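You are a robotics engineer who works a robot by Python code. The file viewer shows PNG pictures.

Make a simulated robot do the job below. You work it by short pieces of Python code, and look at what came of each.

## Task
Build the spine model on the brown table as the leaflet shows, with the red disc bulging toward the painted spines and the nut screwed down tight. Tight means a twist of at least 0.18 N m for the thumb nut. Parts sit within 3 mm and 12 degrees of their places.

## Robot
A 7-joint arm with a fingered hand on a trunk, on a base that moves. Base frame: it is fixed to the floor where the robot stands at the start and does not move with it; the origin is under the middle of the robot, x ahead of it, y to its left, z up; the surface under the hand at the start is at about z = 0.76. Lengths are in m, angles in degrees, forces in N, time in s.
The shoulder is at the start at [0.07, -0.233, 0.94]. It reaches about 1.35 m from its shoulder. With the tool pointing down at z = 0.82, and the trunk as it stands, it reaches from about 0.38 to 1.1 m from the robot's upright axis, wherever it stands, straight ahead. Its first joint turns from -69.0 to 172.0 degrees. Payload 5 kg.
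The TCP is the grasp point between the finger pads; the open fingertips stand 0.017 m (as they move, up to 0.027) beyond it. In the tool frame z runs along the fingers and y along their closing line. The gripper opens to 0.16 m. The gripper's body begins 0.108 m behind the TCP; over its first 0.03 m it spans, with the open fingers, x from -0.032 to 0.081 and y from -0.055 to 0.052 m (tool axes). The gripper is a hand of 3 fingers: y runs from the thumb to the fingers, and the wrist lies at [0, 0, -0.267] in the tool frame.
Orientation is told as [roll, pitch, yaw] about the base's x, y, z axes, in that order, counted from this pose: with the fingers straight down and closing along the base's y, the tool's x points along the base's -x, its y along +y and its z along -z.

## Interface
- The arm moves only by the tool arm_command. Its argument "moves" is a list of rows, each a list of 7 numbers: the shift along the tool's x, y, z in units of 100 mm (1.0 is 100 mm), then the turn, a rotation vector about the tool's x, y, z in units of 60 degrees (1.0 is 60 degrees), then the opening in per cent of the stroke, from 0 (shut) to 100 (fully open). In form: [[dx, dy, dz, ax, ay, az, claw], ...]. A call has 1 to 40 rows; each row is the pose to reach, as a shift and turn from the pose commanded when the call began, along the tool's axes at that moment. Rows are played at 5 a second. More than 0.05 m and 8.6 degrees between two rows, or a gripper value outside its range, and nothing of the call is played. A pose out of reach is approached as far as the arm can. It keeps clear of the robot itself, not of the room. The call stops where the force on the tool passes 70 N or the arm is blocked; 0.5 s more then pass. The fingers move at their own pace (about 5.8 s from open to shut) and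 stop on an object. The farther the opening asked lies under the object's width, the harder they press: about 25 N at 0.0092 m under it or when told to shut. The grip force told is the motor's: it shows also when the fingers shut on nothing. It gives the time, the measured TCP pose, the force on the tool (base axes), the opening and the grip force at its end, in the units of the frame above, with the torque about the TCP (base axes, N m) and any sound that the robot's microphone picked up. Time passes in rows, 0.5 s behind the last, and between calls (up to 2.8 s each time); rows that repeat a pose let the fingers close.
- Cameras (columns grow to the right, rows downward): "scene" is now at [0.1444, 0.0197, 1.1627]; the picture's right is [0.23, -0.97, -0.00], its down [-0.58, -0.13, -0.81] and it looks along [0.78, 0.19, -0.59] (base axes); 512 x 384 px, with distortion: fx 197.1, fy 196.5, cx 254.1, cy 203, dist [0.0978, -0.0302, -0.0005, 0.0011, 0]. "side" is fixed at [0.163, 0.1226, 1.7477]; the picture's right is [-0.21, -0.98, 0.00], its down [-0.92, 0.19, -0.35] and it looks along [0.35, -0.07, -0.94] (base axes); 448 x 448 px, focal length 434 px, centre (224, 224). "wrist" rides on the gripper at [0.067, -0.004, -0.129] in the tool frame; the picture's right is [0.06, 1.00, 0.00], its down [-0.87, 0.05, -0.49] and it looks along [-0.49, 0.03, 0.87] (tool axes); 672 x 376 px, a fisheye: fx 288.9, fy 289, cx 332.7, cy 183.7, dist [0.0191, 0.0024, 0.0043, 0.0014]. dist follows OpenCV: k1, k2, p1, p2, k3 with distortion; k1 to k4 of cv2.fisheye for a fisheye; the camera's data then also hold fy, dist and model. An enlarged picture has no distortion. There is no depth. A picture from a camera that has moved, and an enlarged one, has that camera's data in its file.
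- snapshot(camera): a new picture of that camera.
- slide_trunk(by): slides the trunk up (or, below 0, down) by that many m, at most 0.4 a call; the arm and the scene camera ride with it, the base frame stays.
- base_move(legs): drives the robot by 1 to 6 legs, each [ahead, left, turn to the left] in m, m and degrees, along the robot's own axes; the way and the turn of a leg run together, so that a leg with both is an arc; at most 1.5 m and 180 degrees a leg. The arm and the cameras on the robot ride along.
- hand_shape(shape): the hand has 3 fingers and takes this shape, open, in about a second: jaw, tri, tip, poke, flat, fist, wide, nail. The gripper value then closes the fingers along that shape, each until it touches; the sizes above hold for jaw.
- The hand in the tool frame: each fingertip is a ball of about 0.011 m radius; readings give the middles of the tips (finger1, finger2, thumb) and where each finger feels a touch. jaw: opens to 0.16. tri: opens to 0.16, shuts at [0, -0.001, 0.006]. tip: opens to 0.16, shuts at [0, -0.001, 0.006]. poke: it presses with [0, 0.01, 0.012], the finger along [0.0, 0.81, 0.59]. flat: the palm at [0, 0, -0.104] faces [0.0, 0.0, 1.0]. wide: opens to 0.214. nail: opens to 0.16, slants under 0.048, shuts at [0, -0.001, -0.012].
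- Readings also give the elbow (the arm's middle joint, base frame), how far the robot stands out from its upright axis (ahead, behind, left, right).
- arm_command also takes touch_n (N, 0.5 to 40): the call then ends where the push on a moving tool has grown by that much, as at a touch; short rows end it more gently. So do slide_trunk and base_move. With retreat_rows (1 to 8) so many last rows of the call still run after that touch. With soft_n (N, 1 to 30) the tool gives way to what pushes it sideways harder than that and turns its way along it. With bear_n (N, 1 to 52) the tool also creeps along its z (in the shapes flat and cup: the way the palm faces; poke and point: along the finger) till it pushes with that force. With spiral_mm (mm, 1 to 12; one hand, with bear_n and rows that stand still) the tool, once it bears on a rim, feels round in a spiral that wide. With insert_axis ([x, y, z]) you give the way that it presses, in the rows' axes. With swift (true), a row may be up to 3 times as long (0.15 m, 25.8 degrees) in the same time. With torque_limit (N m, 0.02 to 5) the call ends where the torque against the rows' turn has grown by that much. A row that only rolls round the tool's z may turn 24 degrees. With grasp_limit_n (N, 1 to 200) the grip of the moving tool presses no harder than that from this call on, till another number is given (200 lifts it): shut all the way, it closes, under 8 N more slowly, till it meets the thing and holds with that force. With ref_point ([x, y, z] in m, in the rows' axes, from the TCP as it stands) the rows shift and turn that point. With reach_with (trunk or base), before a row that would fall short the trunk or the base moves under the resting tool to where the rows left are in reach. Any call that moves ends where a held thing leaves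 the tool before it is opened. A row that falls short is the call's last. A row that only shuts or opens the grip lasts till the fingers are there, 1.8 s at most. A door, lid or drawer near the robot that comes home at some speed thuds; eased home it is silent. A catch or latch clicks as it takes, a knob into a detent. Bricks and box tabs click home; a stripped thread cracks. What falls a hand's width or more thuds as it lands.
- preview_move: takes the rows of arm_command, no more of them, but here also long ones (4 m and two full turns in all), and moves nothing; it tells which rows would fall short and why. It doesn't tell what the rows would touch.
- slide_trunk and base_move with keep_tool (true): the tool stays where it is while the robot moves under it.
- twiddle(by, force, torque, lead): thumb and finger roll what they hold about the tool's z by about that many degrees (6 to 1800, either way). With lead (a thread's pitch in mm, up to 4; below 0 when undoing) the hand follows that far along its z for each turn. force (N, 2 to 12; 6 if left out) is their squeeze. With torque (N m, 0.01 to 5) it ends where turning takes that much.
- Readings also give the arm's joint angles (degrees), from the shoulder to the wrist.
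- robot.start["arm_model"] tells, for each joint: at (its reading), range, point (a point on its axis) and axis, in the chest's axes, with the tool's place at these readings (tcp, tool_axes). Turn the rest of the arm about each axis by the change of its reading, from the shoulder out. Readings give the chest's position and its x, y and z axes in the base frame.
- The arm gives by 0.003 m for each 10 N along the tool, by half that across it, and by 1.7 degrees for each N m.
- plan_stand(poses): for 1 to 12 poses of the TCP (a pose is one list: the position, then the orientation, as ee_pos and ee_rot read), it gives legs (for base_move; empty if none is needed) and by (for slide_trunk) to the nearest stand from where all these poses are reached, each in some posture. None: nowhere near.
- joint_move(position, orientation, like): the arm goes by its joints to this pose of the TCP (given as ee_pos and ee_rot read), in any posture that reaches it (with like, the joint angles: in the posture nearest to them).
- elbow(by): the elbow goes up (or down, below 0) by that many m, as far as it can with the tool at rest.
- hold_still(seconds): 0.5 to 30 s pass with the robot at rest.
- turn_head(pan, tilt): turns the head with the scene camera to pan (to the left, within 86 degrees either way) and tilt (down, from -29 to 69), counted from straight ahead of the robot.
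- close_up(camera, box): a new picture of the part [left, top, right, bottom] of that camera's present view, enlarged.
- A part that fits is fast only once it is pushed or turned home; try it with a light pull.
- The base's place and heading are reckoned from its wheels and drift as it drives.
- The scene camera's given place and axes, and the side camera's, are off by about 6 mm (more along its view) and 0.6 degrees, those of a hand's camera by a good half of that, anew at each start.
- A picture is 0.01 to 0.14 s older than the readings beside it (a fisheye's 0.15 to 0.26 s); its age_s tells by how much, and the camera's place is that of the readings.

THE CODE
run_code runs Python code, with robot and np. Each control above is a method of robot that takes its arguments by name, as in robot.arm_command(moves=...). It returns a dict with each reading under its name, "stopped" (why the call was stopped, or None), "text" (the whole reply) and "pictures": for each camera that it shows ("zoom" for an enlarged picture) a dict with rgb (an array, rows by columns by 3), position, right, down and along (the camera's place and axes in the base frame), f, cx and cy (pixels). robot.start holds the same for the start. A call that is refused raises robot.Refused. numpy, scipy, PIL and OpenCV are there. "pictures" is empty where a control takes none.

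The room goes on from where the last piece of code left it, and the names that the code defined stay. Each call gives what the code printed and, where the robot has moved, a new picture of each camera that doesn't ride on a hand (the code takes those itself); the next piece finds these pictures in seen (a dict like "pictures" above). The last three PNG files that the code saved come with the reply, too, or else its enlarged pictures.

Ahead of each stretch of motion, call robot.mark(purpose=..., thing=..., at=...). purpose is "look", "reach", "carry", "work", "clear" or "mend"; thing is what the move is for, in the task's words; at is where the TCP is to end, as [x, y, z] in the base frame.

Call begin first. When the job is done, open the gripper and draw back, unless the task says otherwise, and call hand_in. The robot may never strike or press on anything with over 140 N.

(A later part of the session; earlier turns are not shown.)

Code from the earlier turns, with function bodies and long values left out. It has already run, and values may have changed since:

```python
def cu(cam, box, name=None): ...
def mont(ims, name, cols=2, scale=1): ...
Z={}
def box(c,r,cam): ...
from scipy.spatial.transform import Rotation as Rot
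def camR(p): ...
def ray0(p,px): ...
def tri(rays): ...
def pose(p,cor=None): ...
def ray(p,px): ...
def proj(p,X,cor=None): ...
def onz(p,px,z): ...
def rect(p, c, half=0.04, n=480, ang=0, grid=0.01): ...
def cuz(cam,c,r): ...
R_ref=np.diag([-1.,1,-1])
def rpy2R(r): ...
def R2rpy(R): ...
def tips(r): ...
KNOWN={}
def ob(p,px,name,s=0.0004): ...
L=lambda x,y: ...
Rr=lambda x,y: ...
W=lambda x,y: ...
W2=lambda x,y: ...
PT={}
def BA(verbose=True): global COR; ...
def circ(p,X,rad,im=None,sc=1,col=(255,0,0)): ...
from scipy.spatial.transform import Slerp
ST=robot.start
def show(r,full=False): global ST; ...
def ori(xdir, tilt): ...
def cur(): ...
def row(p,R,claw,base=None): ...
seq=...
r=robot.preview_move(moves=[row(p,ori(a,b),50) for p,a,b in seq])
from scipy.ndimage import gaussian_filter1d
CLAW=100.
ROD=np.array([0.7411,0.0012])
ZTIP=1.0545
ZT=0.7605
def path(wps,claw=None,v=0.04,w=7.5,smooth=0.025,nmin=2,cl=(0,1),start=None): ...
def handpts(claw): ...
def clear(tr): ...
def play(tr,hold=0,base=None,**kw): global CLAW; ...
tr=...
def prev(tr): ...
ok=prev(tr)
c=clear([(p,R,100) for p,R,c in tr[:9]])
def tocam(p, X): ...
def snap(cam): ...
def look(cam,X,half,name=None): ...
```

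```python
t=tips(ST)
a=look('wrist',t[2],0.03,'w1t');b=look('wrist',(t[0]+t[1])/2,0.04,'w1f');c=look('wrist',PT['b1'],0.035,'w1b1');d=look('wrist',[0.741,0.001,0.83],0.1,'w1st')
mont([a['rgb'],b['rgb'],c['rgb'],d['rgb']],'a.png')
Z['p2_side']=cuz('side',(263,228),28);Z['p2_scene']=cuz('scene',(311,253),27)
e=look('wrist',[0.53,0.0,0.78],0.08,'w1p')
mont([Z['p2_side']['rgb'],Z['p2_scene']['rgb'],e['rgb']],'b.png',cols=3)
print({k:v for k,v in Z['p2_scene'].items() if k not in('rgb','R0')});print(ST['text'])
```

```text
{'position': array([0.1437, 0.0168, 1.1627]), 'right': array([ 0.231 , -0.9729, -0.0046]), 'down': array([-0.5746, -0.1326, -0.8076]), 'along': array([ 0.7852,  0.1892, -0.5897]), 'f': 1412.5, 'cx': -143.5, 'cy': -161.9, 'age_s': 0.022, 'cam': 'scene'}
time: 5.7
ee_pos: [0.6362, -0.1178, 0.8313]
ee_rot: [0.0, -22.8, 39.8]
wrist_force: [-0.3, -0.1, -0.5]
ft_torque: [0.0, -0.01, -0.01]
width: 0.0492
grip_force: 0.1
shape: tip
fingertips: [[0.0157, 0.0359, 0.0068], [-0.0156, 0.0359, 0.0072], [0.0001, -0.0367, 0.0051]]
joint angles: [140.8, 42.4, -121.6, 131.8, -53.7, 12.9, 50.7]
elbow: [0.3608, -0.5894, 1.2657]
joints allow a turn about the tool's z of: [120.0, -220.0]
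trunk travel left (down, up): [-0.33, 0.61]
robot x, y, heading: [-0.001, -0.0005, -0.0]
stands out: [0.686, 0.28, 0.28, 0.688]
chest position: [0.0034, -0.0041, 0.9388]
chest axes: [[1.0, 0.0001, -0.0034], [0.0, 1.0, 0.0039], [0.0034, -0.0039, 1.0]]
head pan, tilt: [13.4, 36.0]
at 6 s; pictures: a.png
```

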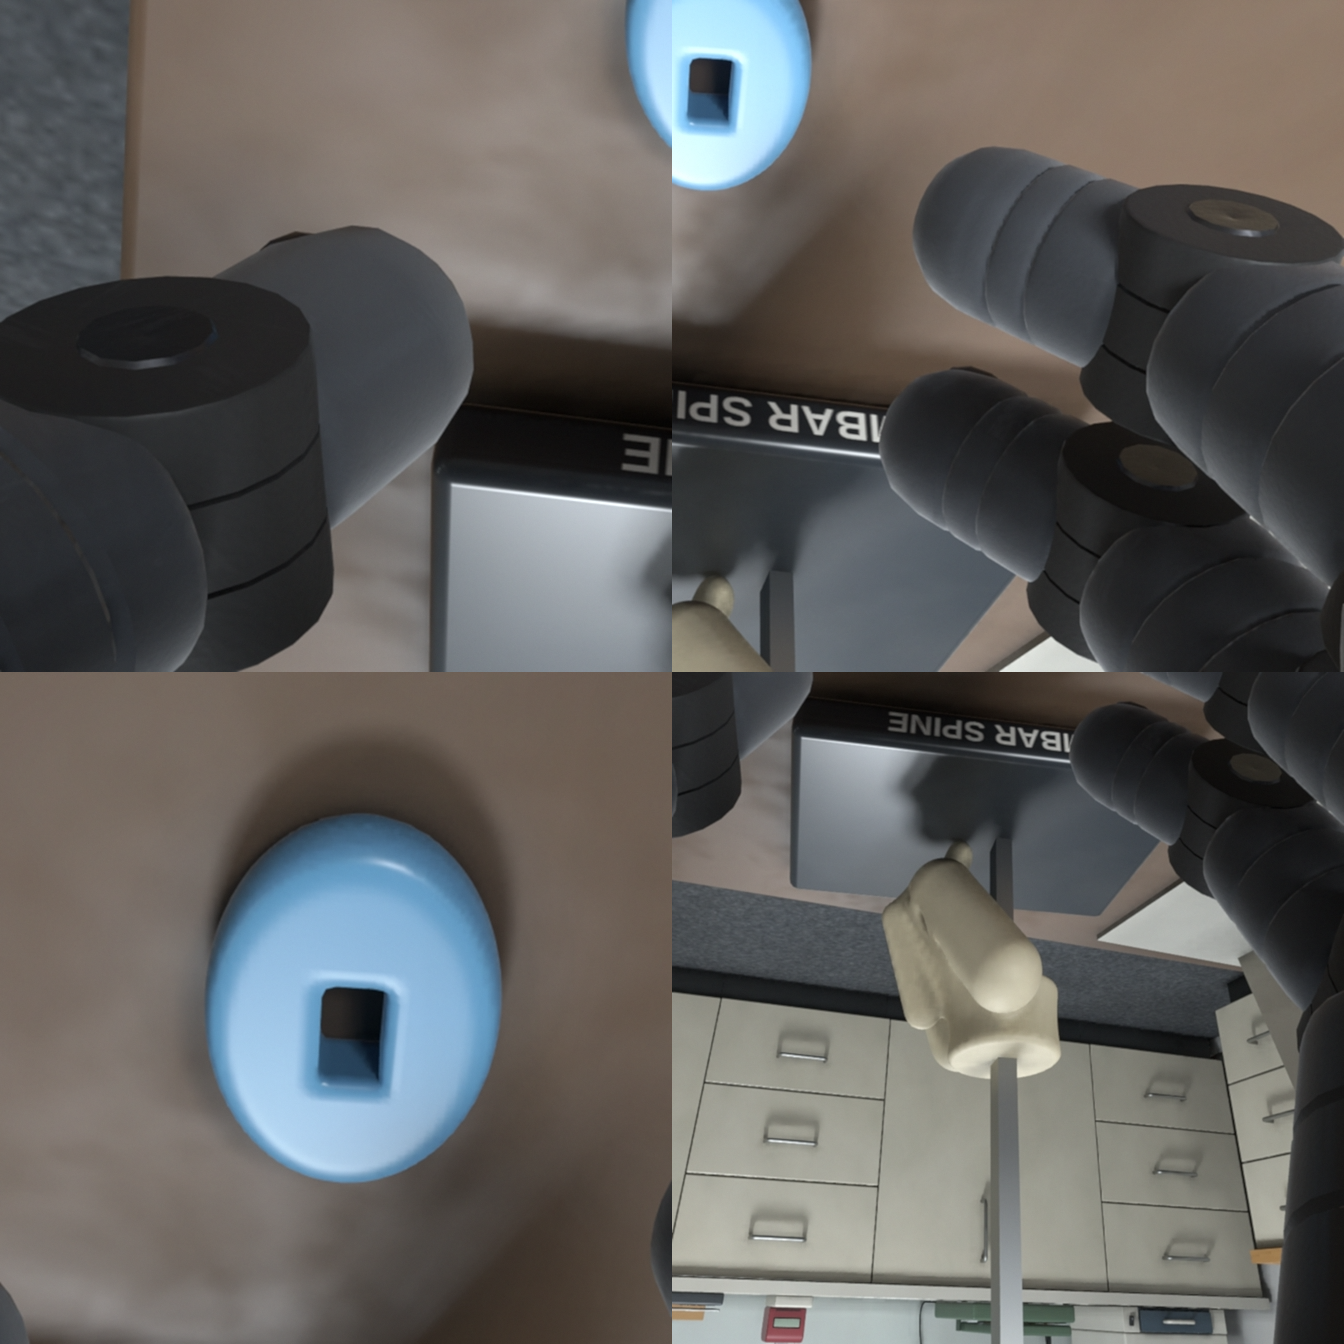

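View /workdir/runs/start0/b.png

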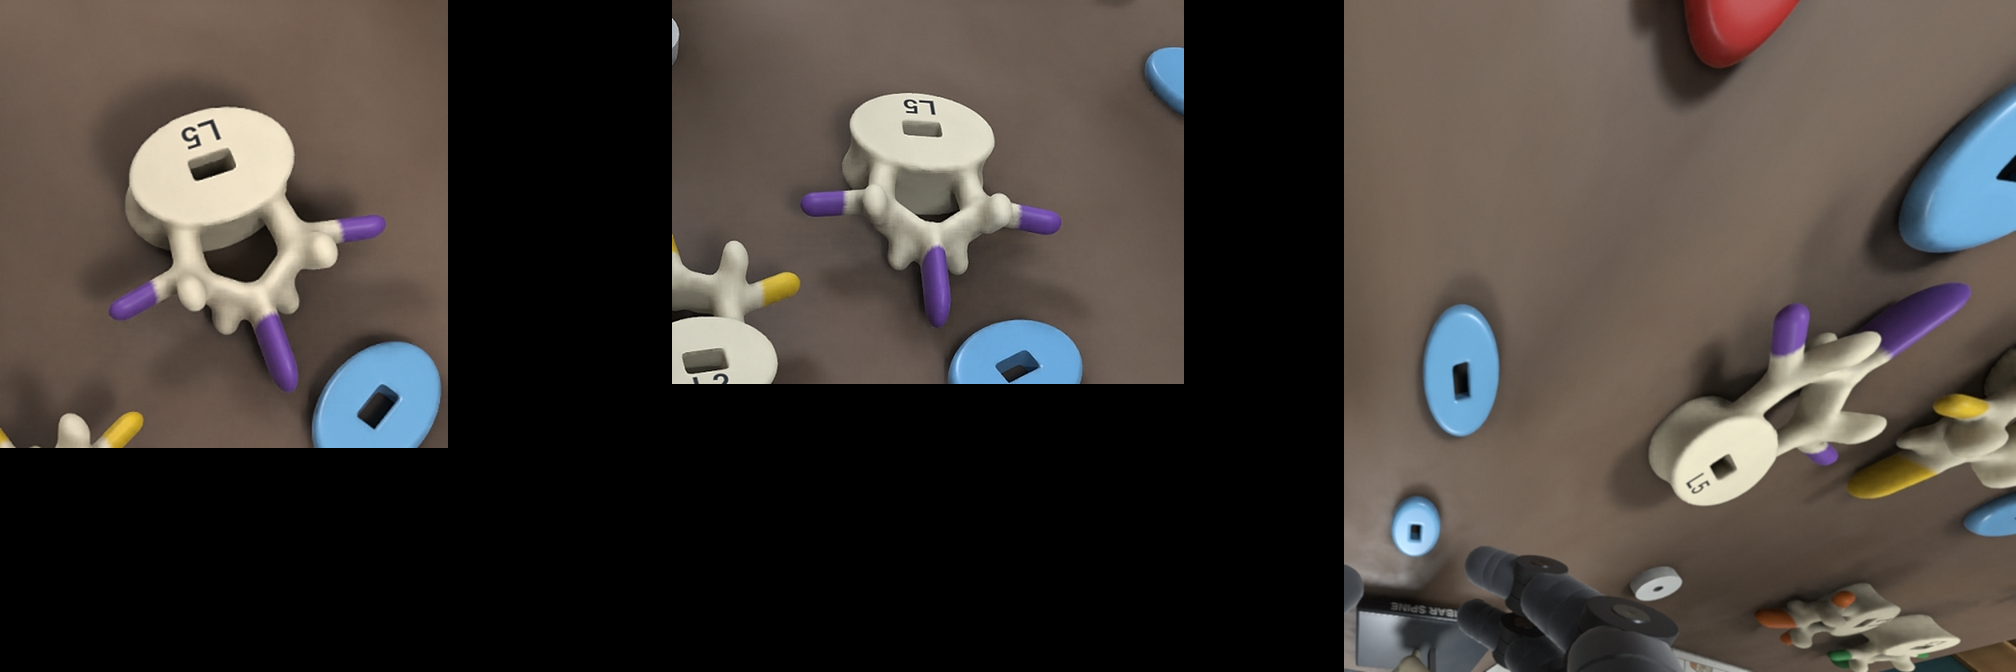

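```python
ob('w1b1',(354,370),'b1');ob('w1p',(118,381),'b2',0.0006);ob('w1p',(379,467),'purple2',0.0006);ob('w1p',(314,589),'white',0.001)
ob('p2_side',(212,164.5),'purple2');ob('p2_scene',(250,129),'purple2');ob('w1st',(129,66),'pc3',0.001)
t=tips(ST);KNOWN.update(f1_1=t[0],f2_1=t[1],th_1=t[2])
ob('w1',(193,443),'th_1',0.0008);ob('w1',(489,401.5),'f1_1',0.0008);ob('w1',(466.5,508),'f2_1',0.0008)
BA(['b1','b2','purple2','rodtip','pc1','pc2','pc3','red','white'])
mont([rect(Z['w1b1'],PT['b1'],0.03,480,40),rect(Z['b1_side'],PT['b1'],0.03,480,40),rect(Z['b1_scene'],PT['b1'],0.03,480,40),rect(Z['p2_side'],PT['purple2'],0.06,480,186)],'a.png',cols=4)
c=(PT['pc1']+PT['pc3'])/2
mont([rect(Z[k],c,0.09,720,-56.5) for k in ('stand_side','stand_wrist')],'b.png')
```

```text
scene [  1.5676  -1.5292 -10.0331] [-0.0696  0.2572  0.2673] +- [1.7143 1.7036 1.7015]
side [ 1.3404  0.4234 -1.091 ] [-0.1297  0.1112  0.1673] +- [2.5157 2.9065 2.3358]
wrist [ 1.4777 -2.6359  4.1715] [0.2225 0.0984 0.0264] +- [0.5751 0.6066 1.1978]
b1 [ 0.6428 -0.1117  0.7707] +- [0.7 0.8 0.9]
b2 [ 0.5696 -0.1531  0.7707] +- [0.8 0.9 1. ]
pc1 [0.7548 0.0792 0.7794] +- [1.2 0.9 1.1]
pc2 [0.6592 0.017  0.7794] +- [1.  0.9 1.1]
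pc3 [ 0.7322 -0.0952  0.7795] +- [0.9 0.9 1.1]
purple2 [ 0.5048 -0.0436  0.7873] +- [0.9 0.9 0.8]
red [ 0.4687 -0.1729  0.7706] +- [1.  1.1 1. ]
rodtip [0.7393 0.0016 1.0554] +- [1.1 0.6 1. ]
white [0.5481 0.0643 0.7717] +- [0.9 0.8 0.8]
rms 0.40398085142125756 []
at 6 s; pictures: a.png, b.png
```

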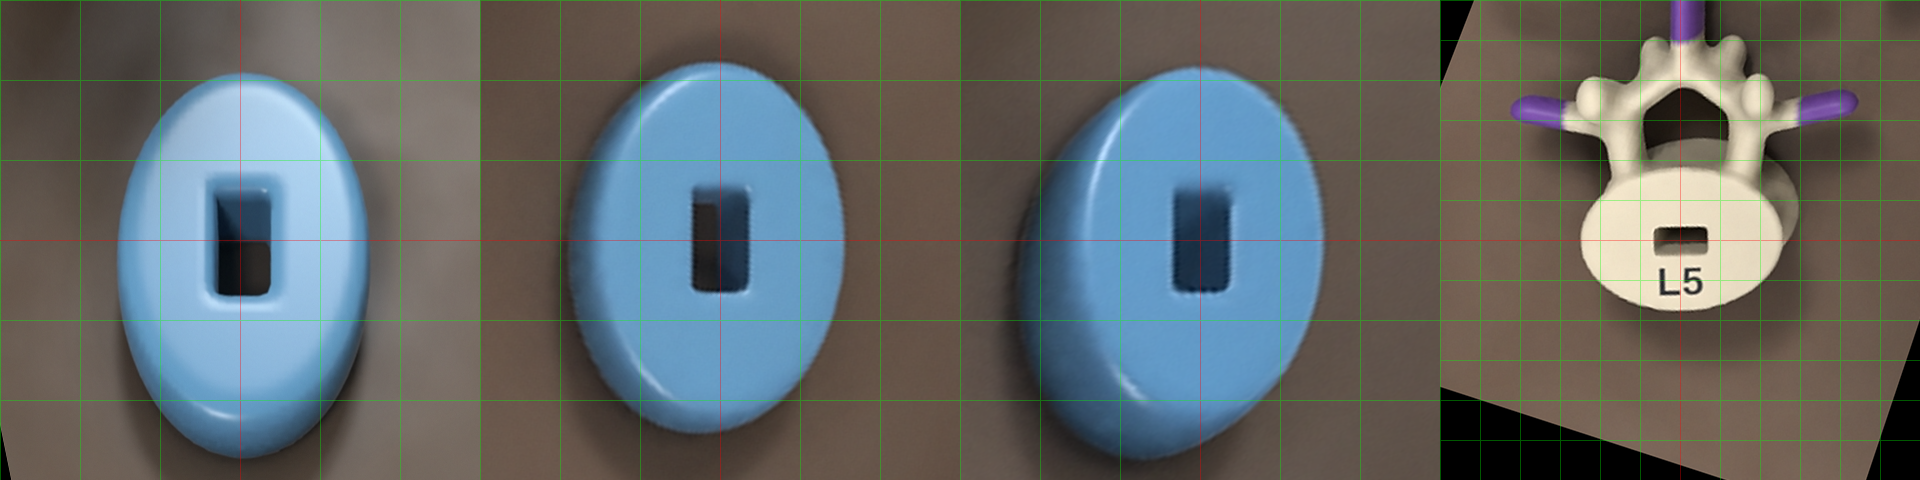

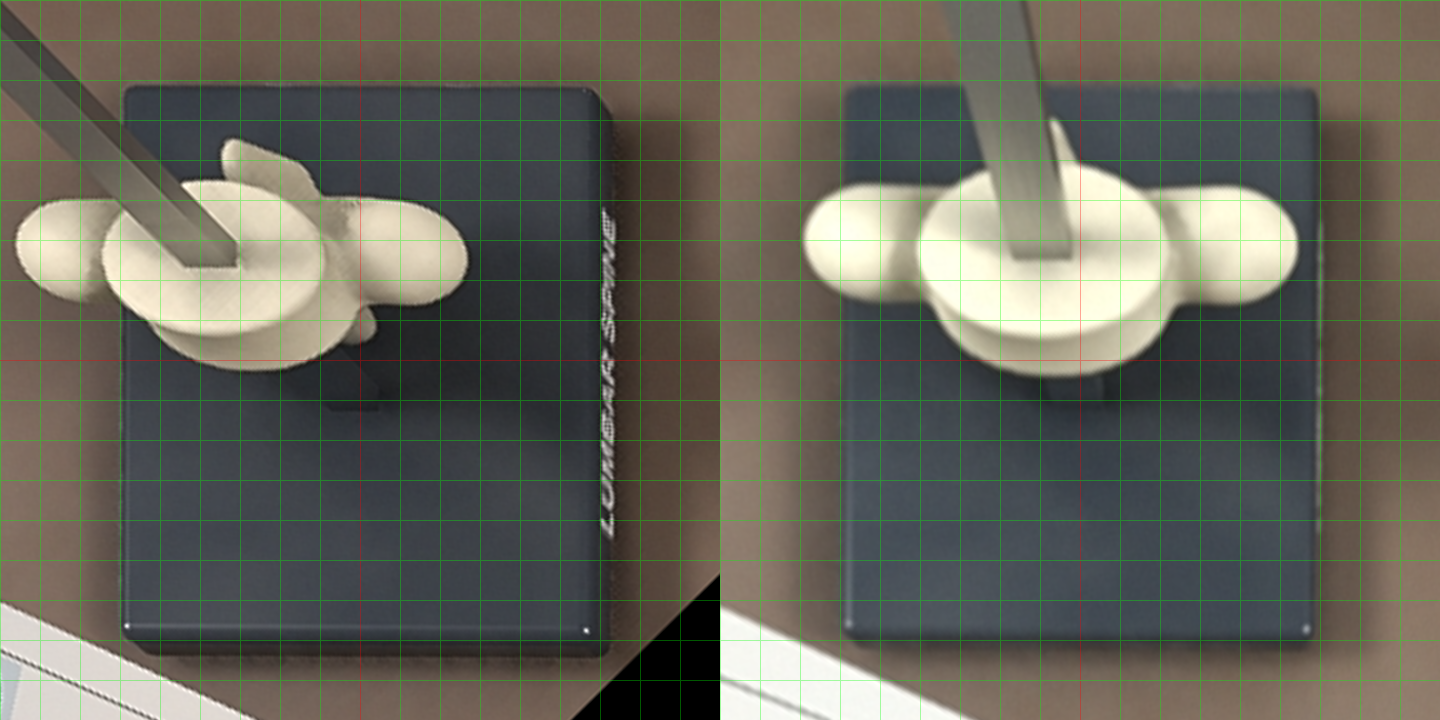

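View /workdir/runs/start0/a.png

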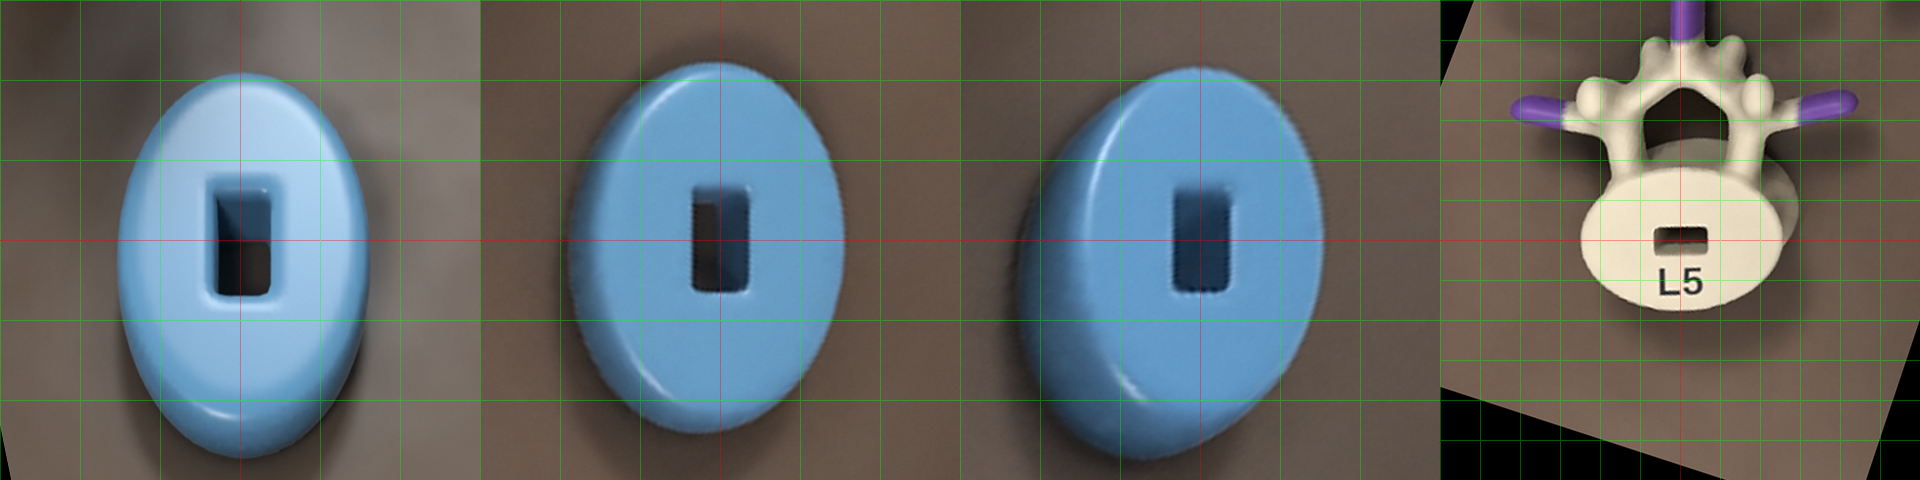

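```python
SP=-57.0;ROD=PT['rodtip'][:2].copy();ZTIP=PT['rodtip'][2];ZT=0.7617
def Rz(a): return Rot.from_euler('z',a,degrees=True).as_matrix()
G2=np.array([0.008,0.0001,0.006])
def gp(c,xdir,tilt,alpha,g=G2):
    R=ori(xdir,tilt)@Rz(alpha);return np.array(c,float)-R@g,R
def vert(dz,step=0.004,claw=None):
    p,R=cur();n=max(1,int(np.ceil(abs(dz)/step)))
    return [(p+[0,0,dz*(i+1)/n],R,CLAW if claw is None else claw) for i in range(n)]
c=onz(Z['w1b1'],(354,370),PT['b1'][2]);print(c)
tg=gp([c[0],c[1],ZT+0.0117+0.006],220,26,17.3)
tr=path([gp([c[0],c[1],ZT+0.035],220,26,17.3),tg],claw=25,v=0.015,smooth=0.008,cl=(0,0.6))
if prev(tr):
    robot.mark(purpose='reach',thing='blue disc',at=list(tg[0]-[0,0,0.006]))
    play(tr);print(tg[0],tips(ST))
    a=look('wrist',c,0.045,'w2');b=look('scene',c,0.04)
    mont([circ(a,tips(ST),0.011),circ(b,tips(ST),0.011,sc=1.7)],'a.png')
```

```text
[ 0.643  -0.1116  0.7707]
6 rows; clear rod/leaflet/table [0.1005 0.1266 0.005 ] reach ok
t 7.3 pos [0.6474, -0.1101, 0.7887] rot [8.2, -24.6, 21.4] F [0.0, 0.2, -0.2] T [0.0, -0.01, -0.02] w 0.0391 g 0.1 stop None 
  q [136.0, 43.0, -122.2, 133.1, -51.1, 5.1, 66.7] tips [[0.0141, 0.0298, 0.0062], [-0.0158, 0.0304, 0.0056], [-0.0005, -0.0305, 0.005]]
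  | joints allow a turn about the tool's z of: [100.0, -240.0]
[ 0.6478 -0.1108  0.7881] [[ 0.6251 -0.0862  0.7811]
 [ 0.65   -0.0759  0.7942]
 [ 0.6622 -0.136   0.7805]]
at 7 s; pictures: scene, side, a.png
```

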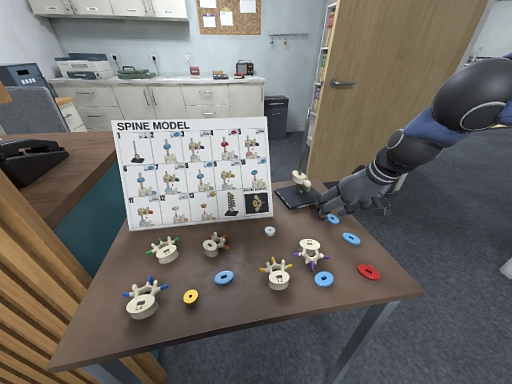

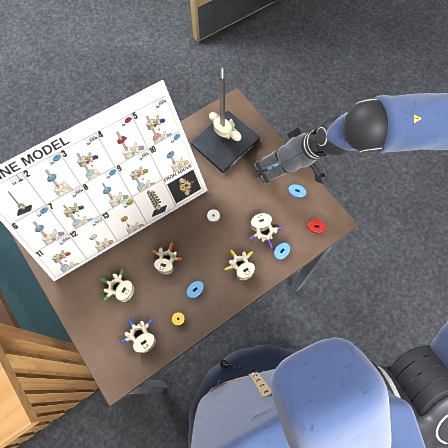

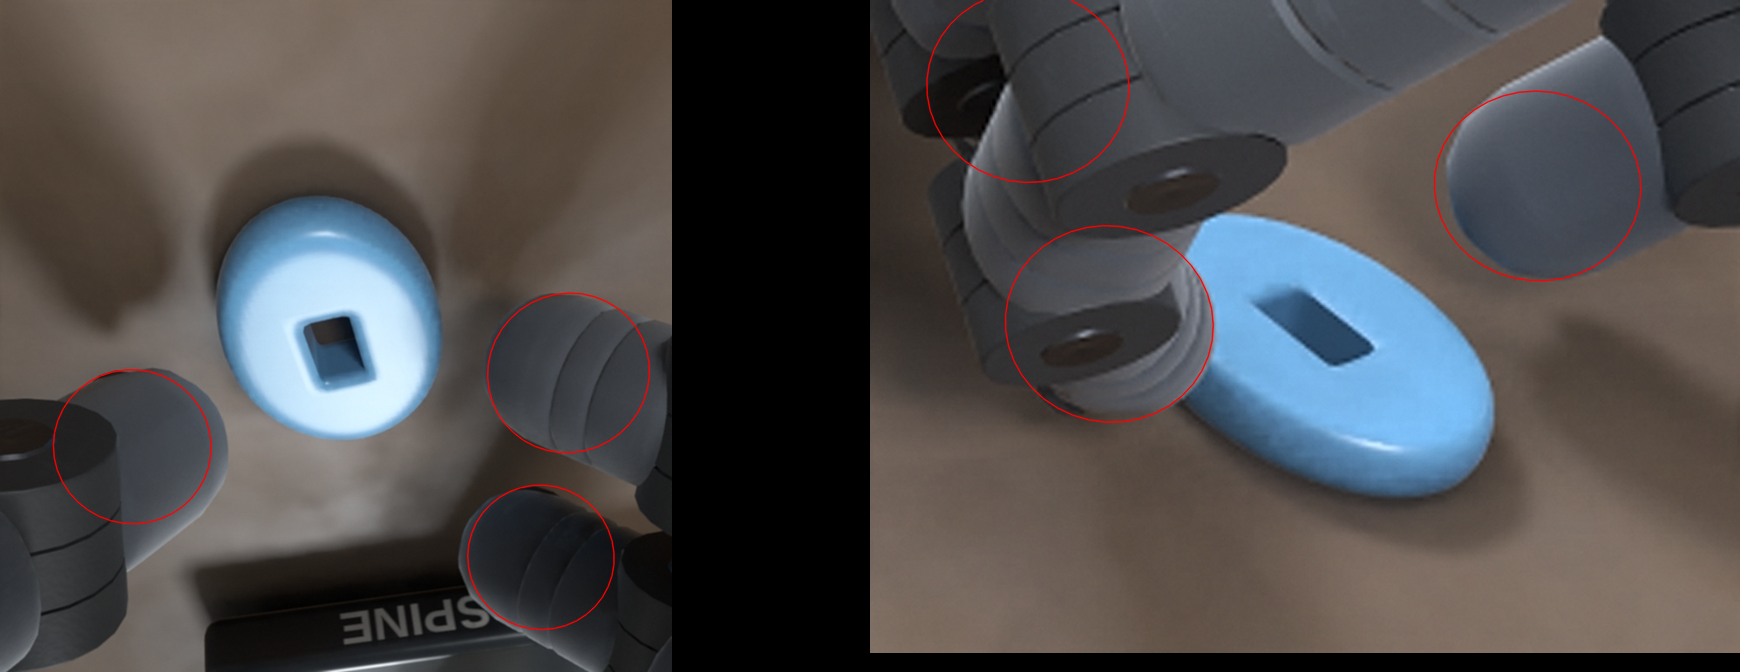

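```python
p,R=cur();e=tg[0]-p
tr=[(np.r_[tg[0][:2],p[2]-0.002*(i+1)],tg[1],CLAW) for i in range(6)]
play(tr,touch_n=1.5);print(tips(ST), cur()[0]+cur()[1]@G2)
a=look('wrist',c,0.045,'w3');b=look('scene',c,0.04)
mont([circ(a,tips(ST),0.011),circ(b,tips(ST),0.011,sc=1.7)],'a.png')
```

```text
t 8.6 pos [0.6469, -0.1119, 0.7841] rot [8.1, -25.0, 20.6] F [0.5, -0.4, 1.1] T [-0.06, 0.02, 0.02] w 0.0396 g 0.1 stop stopped in row 4: the force on the tool changed by as much as was asked; the commanded pose now lies on the row's line, as far along as the tool got 
  q [135.6, 43.2, -122.3, 133.4, -51.2, 4.0, 67.2] tips [[0.0141, 0.0298, 0.0062], [-0.0158, 0.0304, 0.0056], [0.0002, -0.032, 0.0054]]
  | touch: [-, -, [0.0068, -0.0351, 0.0189]]
  | joints allow a turn about the tool's z of: [100.0, -240.0]
  | stopped in row 4: the force on the tool changed by as much as was asked; the commanded pose now lies on the row's line, as far along as the tool got
[[ 0.625  -0.0877  0.7764]
 [ 0.6499 -0.0778  0.7896]
 [ 0.6615 -0.1394  0.7751]] [ 0.6421 -0.1127  0.7753]
at 9 s; pictures: scene, side, a.png
```

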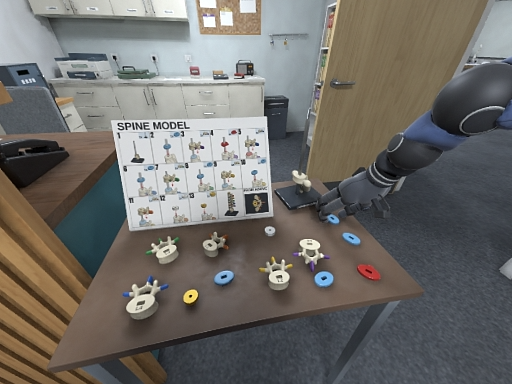

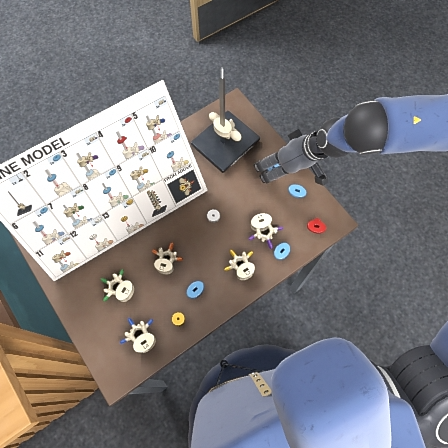

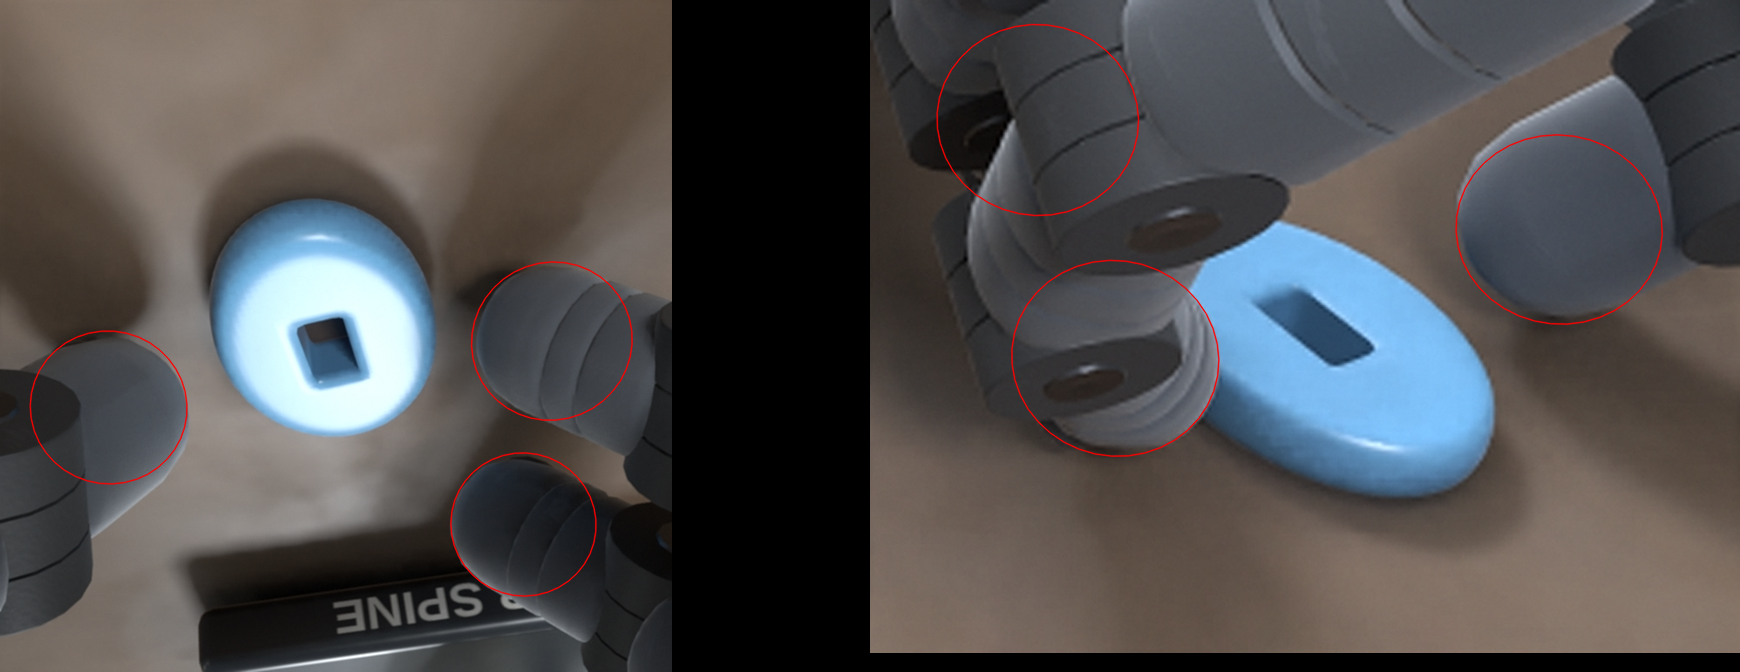

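```python
p,R=cur();print(p+R@np.array([0.0068,-0.0351,0.0189]))
def grip(claw,n=1,**kw):
    global CLAW
    r=robot.arm_command(moves=[[0,0,0,0,0,0,float(claw)]]*n,**kw);CLAW=claw;return show(r)
grip(10,3,grasp_limit_n=10)
print(tips(ST))
a=look('wrist',c,0.045,'w3');b=look('scene',c,0.04)
mont([circ(a,tips(ST),0.011),circ(b,tips(ST),0.011,sc=1.7)],'a.png')
```

```text
[ 0.6618 -0.1406  0.7598]
t 10.2 pos [0.6467, -0.1119, 0.7846] rot [8.2, -25.0, 20.6] F [0.1, 0.4, 2.2] T [-0.03, -0.02, -0.01] w 0.0211 g 5.3 stop None 
  q [135.6, 43.2, -122.3, 133.4, -51.1, 4.1, 67.2] tips [[0.0148, 0.0199, 0.0052], [-0.0146, 0.018, 0.0056], [0.0003, -0.0175, 0.003]]
  | mean force: [-0.02, -0.16, 0.95]
  | touch: [[0.0149, 0.0137, 0.0122], -, [0.004, -0.0171, 0.0131]]
  | joints allow a turn about the tool's z of: [100.0, -240.0]
[[ 0.6279 -0.0971  0.7763]
 [ 0.6537 -0.0894  0.7881]
 [ 0.6546 -0.127   0.7795]]
at 10 s; pictures: scene, side, a.png
```

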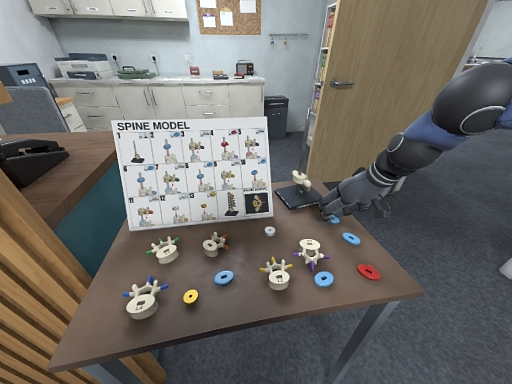

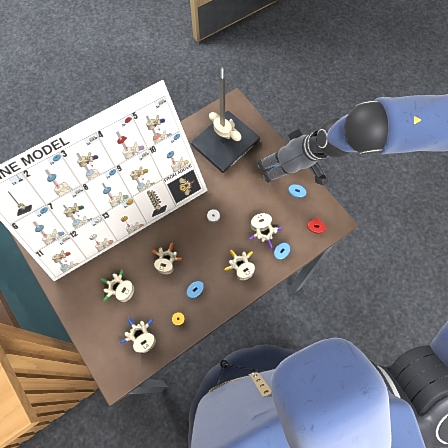

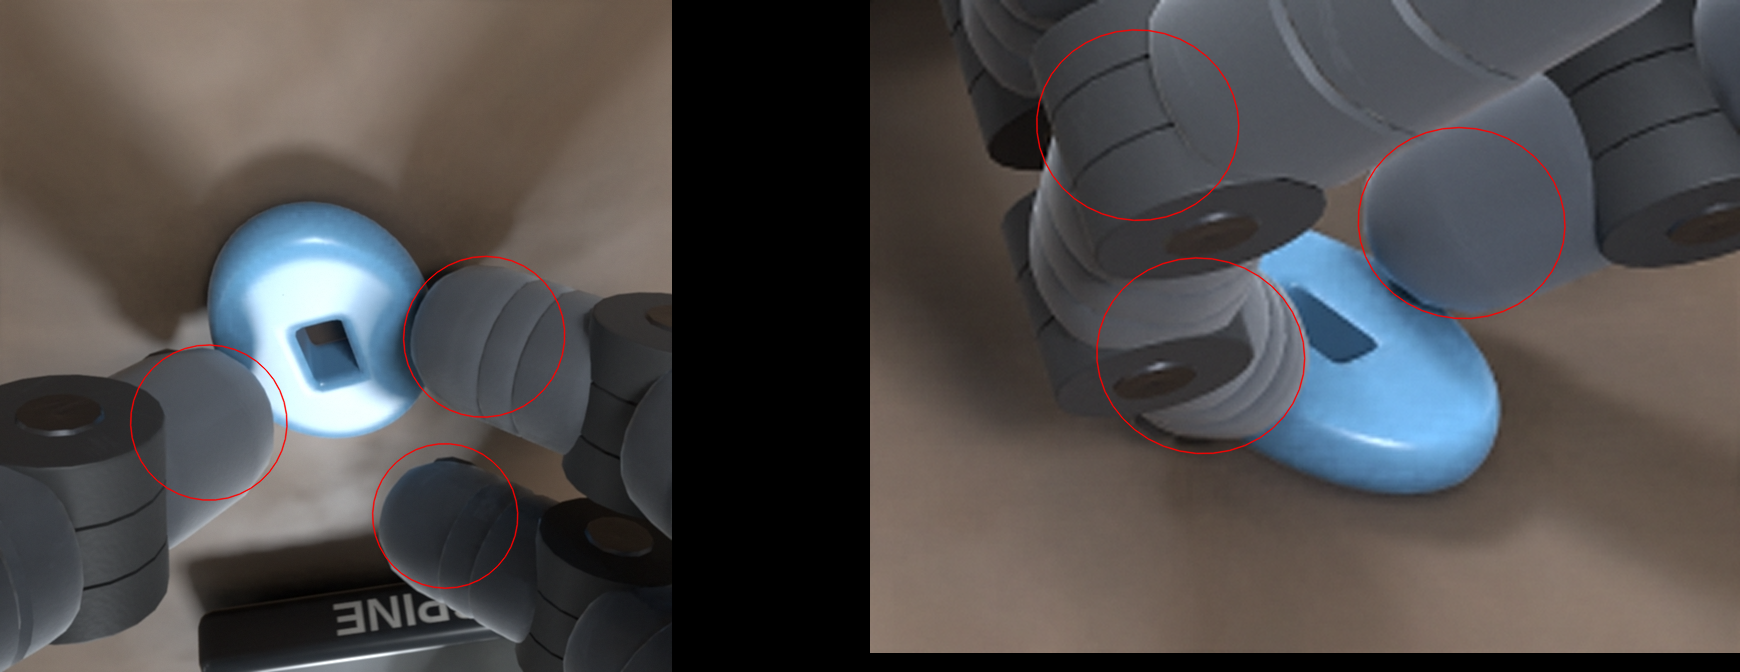

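```python
ZT=0.760
robot.mark(purpose='mend',thing='blue disc',at=[0.643,-0.1116,0.805])
p,R=cur()
tr=[(p+[0,0,0.0005],R,18)];CLAW=18
tr+=path([(p+[0,0,0.012],R),([0.643,-0.1116,0.808],ori(220,0))],claw=30,v=0.015,smooth=0.004)
prev(tr);play(tr)
show(robot.hand_shape(shape='nail'))
```

```text
8 rows; clear rod/leaflet/table [0.0839 0.1233 0.0044] reach ok
t 12.6 pos [0.6438, -0.1093, 0.8081] rot [0.5, -0.3, 39.9] F [-0.4, -0.1, 0.4] T [-0.01, 0.01, 0.01] w 0.0476 g 0.1 stop None 
  q [138.0, 28.3, -124.2, 119.0, -62.1, 31.9, 46.0] tips [[0.0143, 0.0333, 0.0056], [-0.0153, 0.0351, 0.0061], [0.0002, -0.0357, 0.0058]]
  | joints allow a turn about the tool's z of: [130.0, -220.0]
t 13.5 pos [0.6437, -0.1095, 0.8079] rot [0.3, -0.2, 39.9] F [0.0, 0.3, -0.7] T [-0.01, 0.0, -0.02] w 0.152 g 0.1 stop None 
  q [138.0, 28.2, -124.2, 119.0, -62.1, 31.9, 46.1] tips [[0.0151, 0.0885, 0.0069], [-0.0153, 0.0896, 0.0068], [0.0001, -0.0885, 0.0067]]
at 14 s; pictures: scene, side
```

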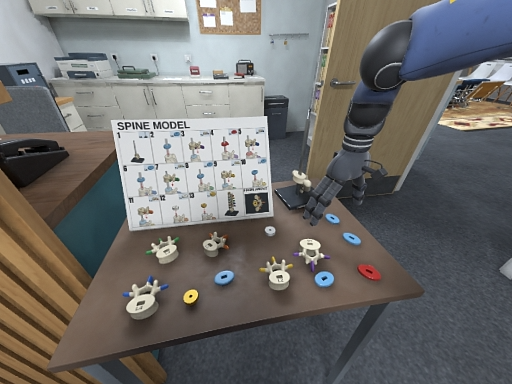

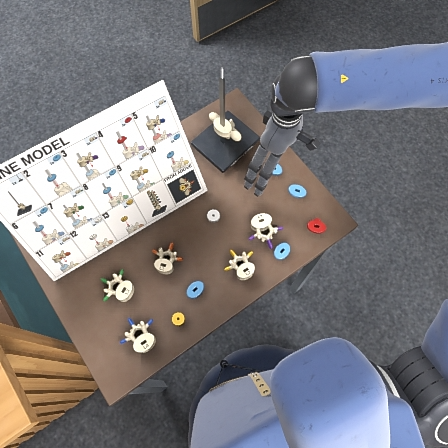

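```python
robot.mark(purpose='reach',thing='blue disc',at=[0.643,-0.1116,0.765])
grip(26,3)
a=look('wrist',cur()[0]-[0,0,0.015],0.06,'w4');b=look('scene',cur()[0],0.05);s_=look('side',cur()[0],0.07)
mont([circ(a,tips(ST),0.011),circ(b,tips(ST),0.011,sc=1.7),circ(s_,tips(ST),0.011,sc=1.5)],'a.png',cols=3)
```

```text
t 16.7 pos [0.6437, -0.1096, 0.8079] rot [0.3, -0.3, 39.9] F [0.0, -0.5, 0.3] T [0.02, 0.03, -0.02] w 0.0409 g 0.0 stop None 
  q [138.0, 28.2, -124.2, 119.0, -62.1, 31.9, 46.1] tips [[0.0152, 0.0314, -0.0107], [-0.0145, 0.0309, -0.0122], [-0.0001, -0.0336, -0.0129]]
  | mean force: [-0.09, 0.05, 0.05]
  | joints allow a turn about the tool's z of: [130.0, -220.0]
at 17 s; pictures: scene, side
```

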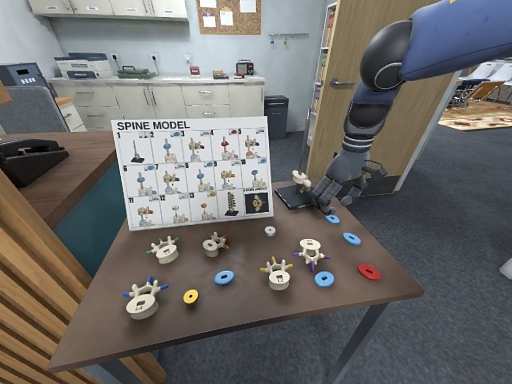

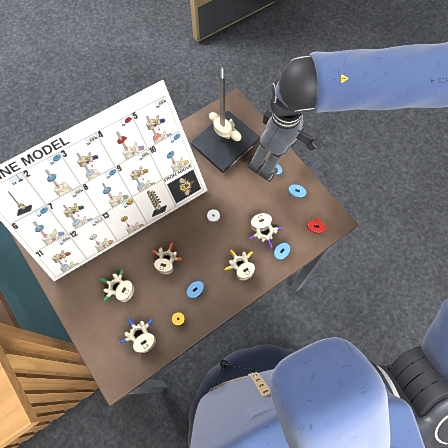

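View /workdir/runs/start0/a.png

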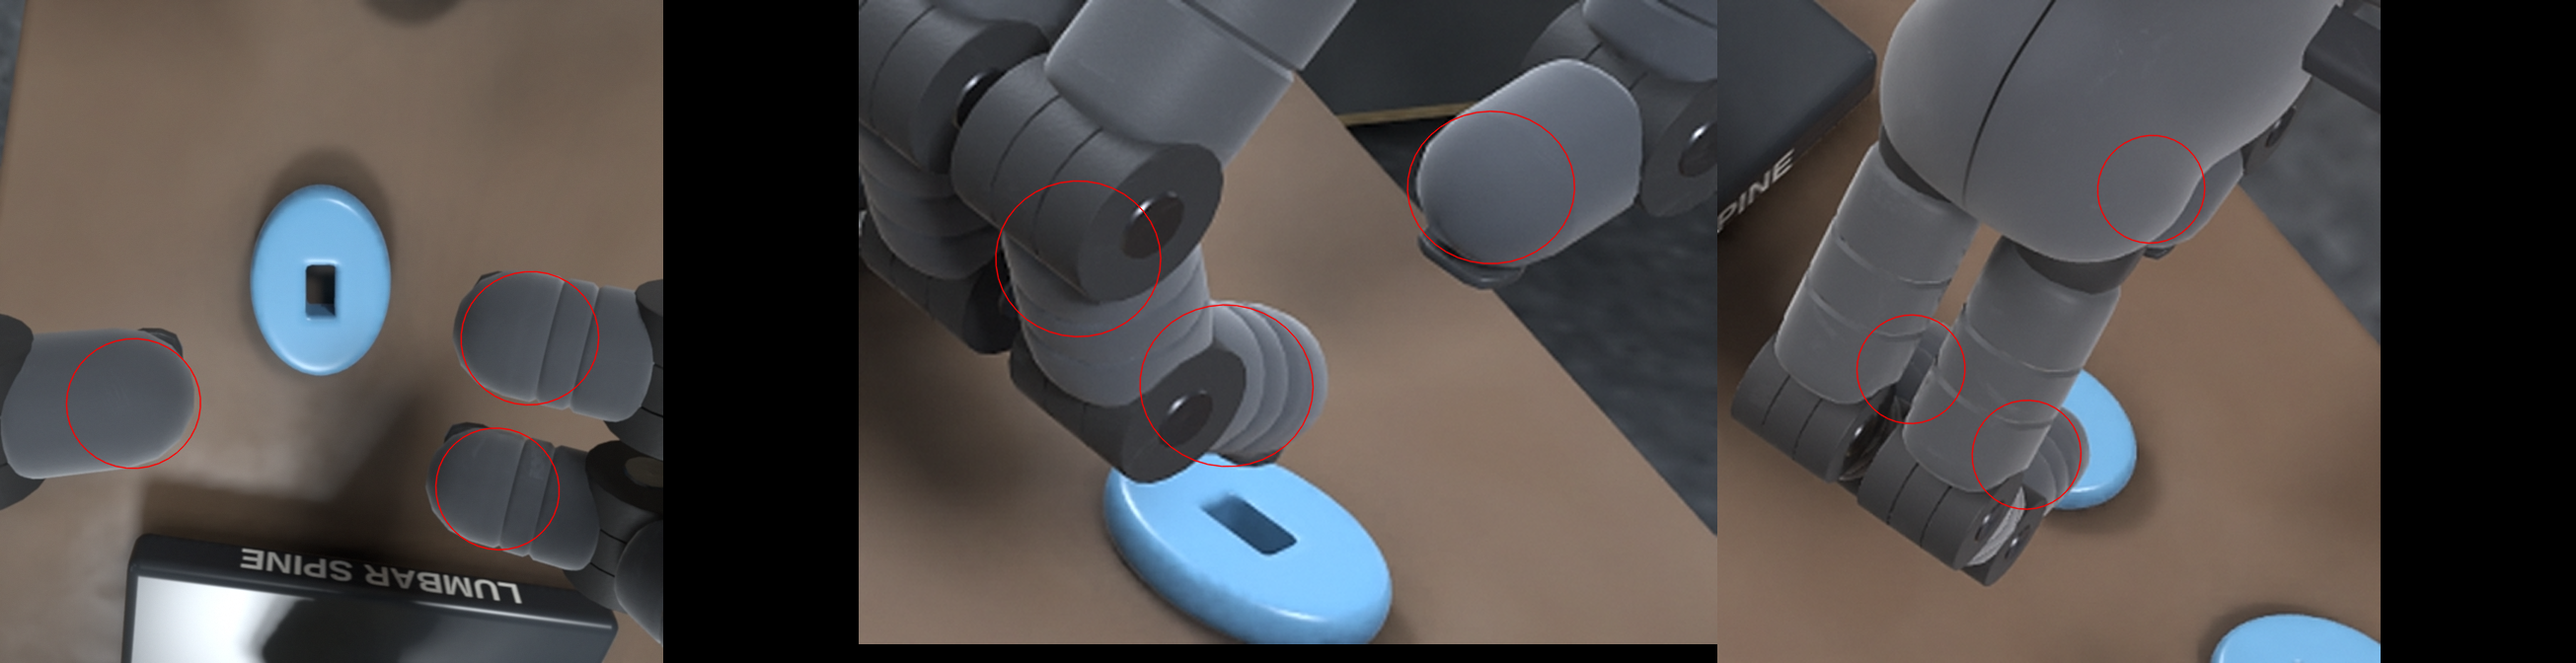

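```python
c=onz(Z['w4'],(325.2,294.8),0.770);print(c)
R=ori(220,0)
tr=path([([c[0],c[1],0.785],R),([c[0],c[1],0.767],R)],v=0.015,smooth=0.004)
play(tr)
show(robot.arm_command(moves=[[0,0,0,0,0,0,CLAW]]*5,bear_n=3))
a=look('wrist',c,0.045,'w5')
grip(0,3,grasp_limit_n=5,bear_n=3)
a2=look('wrist',c,0.045,'w6');b=look('scene',c,0.045)
mont([a['rgb'],a2['rgb'],circ(b,tips(ST),0.011,sc=1.3),rect(Z['w4'],c,0.03,480,40)],'a.png',cols=2)
```

```text
[ 0.6443 -0.1121  0.77  ]
t 18.2 pos [0.646, -0.1142, 0.7671] rot [-0.1, 0.0, 39.9] F [0.2, -0.1, 0.1] T [0.0, -0.01, 0.02] w 0.041 g 0.0 stop None 
  q [135.2, 28.0, -125.6, 120.1, -60.6, 27.9, 47.0] tips [[0.0152, 0.0314, -0.0107], [-0.0145, 0.0309, -0.0122], [-0.0001, -0.0336, -0.0129]]
  | joints allow a turn about the tool's z of: [120.0, -220.0]
t 19.7 pos [0.6448, -0.1134, 0.761] rot [-0.1, 0.0, 39.9] F [-0.5, 0.3, 0.8] T [-0.02, -0.01, 0.01] w 0.041 g 0.0 stop None 
  q [134.8, 28.0, -125.6, 120.3, -60.6, 27.3, 47.1] tips [[0.0152, 0.0314, -0.0107], [-0.0145, 0.0309, -0.0122], [-0.0001, -0.0336, -0.0129]]
  | mean force: [0.03, -0.03, 0.14]
  | joints allow a turn about the tool's z of: [120.0, -220.0]
t 21.4 pos [0.6452, -0.1132, 0.7607] rot [-0.1, -0.1, 39.9] F [1.6, 0.4, 4.2] T [0.02, 0.01, -0.01] w 0.0221 g 4.7 stop None 
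  q [134.7, 28.0, -125.6, 120.2, -60.6, 27.3, 47.1] tips [[0.0147, 0.0201, -0.0118], [-0.0143, 0.0211, -0.0114], [-0.0001, -0.0254, -0.0138]]
  | mean force: [0.25, -0.28, 2.26]
  | touch: [[0.0097, 0.0125, -0.0037], [-0.0102, 0.014, -0.0041], [-0.0013, -0.0167, -0.0081]]
  | joints allow a turn about the tool's z of: [120.0, -220.0]
at 21 s; pictures: scene, side, a.png
```

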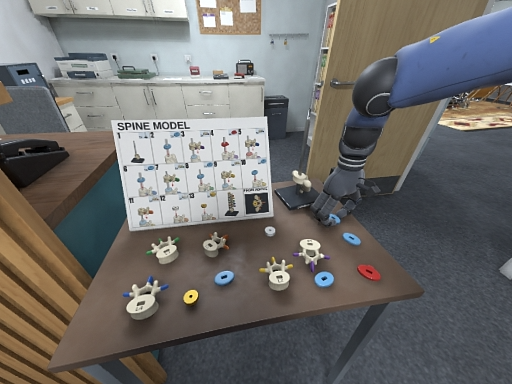

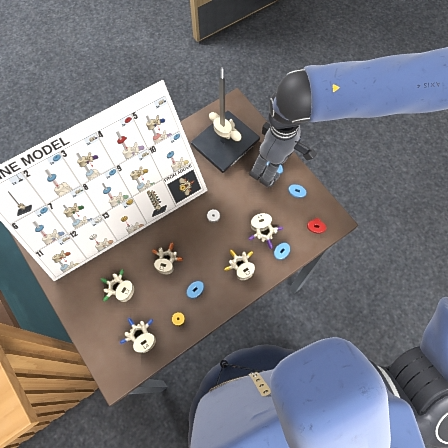

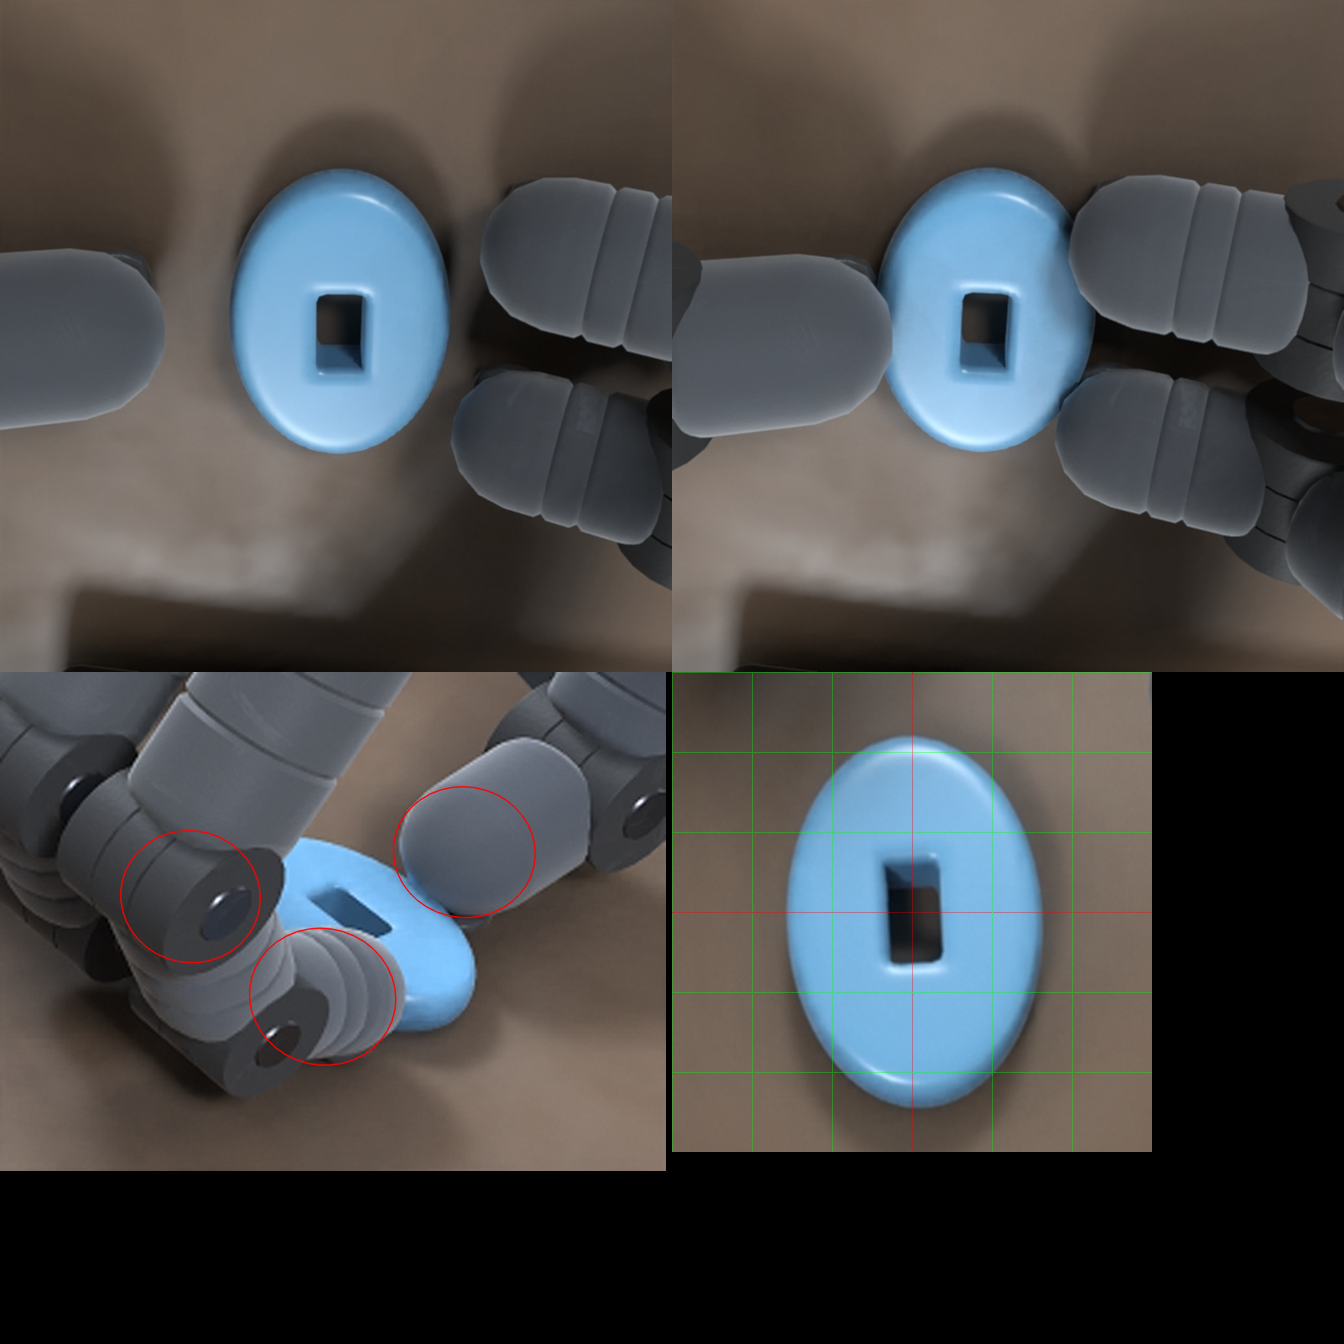

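```python
robot.mark(purpose='carry',thing='blue disc',at=[ROD[0],ROD[1],0.96])
play(vert(0.04,0.008))
p,R=cur()
a=look('wrist',p+R@[0,0,-0.009],0.045,'w7');b=look('scene',p,0.045)
mont([a['rgb'],circ(b,tips(ST),0.011,sc=1.3)],'a.png',cols=2)
```

```text
t 22.8 pos [0.6451, -0.114, 0.7996] rot [-0.2, 0.5, 39.9] F [-0.3, 0.1, 0.2] T [0.03, -0.02, -0.01] w 0.0216 g 4.8 stop None 
  q [137.1, 27.9, -124.2, 118.8, -63.0, 31.3, 45.8] tips [[0.0151, 0.02, -0.0102], [-0.0143, 0.0211, -0.0114], [-0.0001, -0.0254, -0.0138]]
  | touch: [[0.0098, 0.0131, -0.002], [-0.0085, 0.0141, -0.0019], [-0.0011, -0.0174, -0.0025]]
  | joints allow a turn about the tool's z of: [130.0, -220.0]
at 23 s; pictures: scene, side, a.png
```

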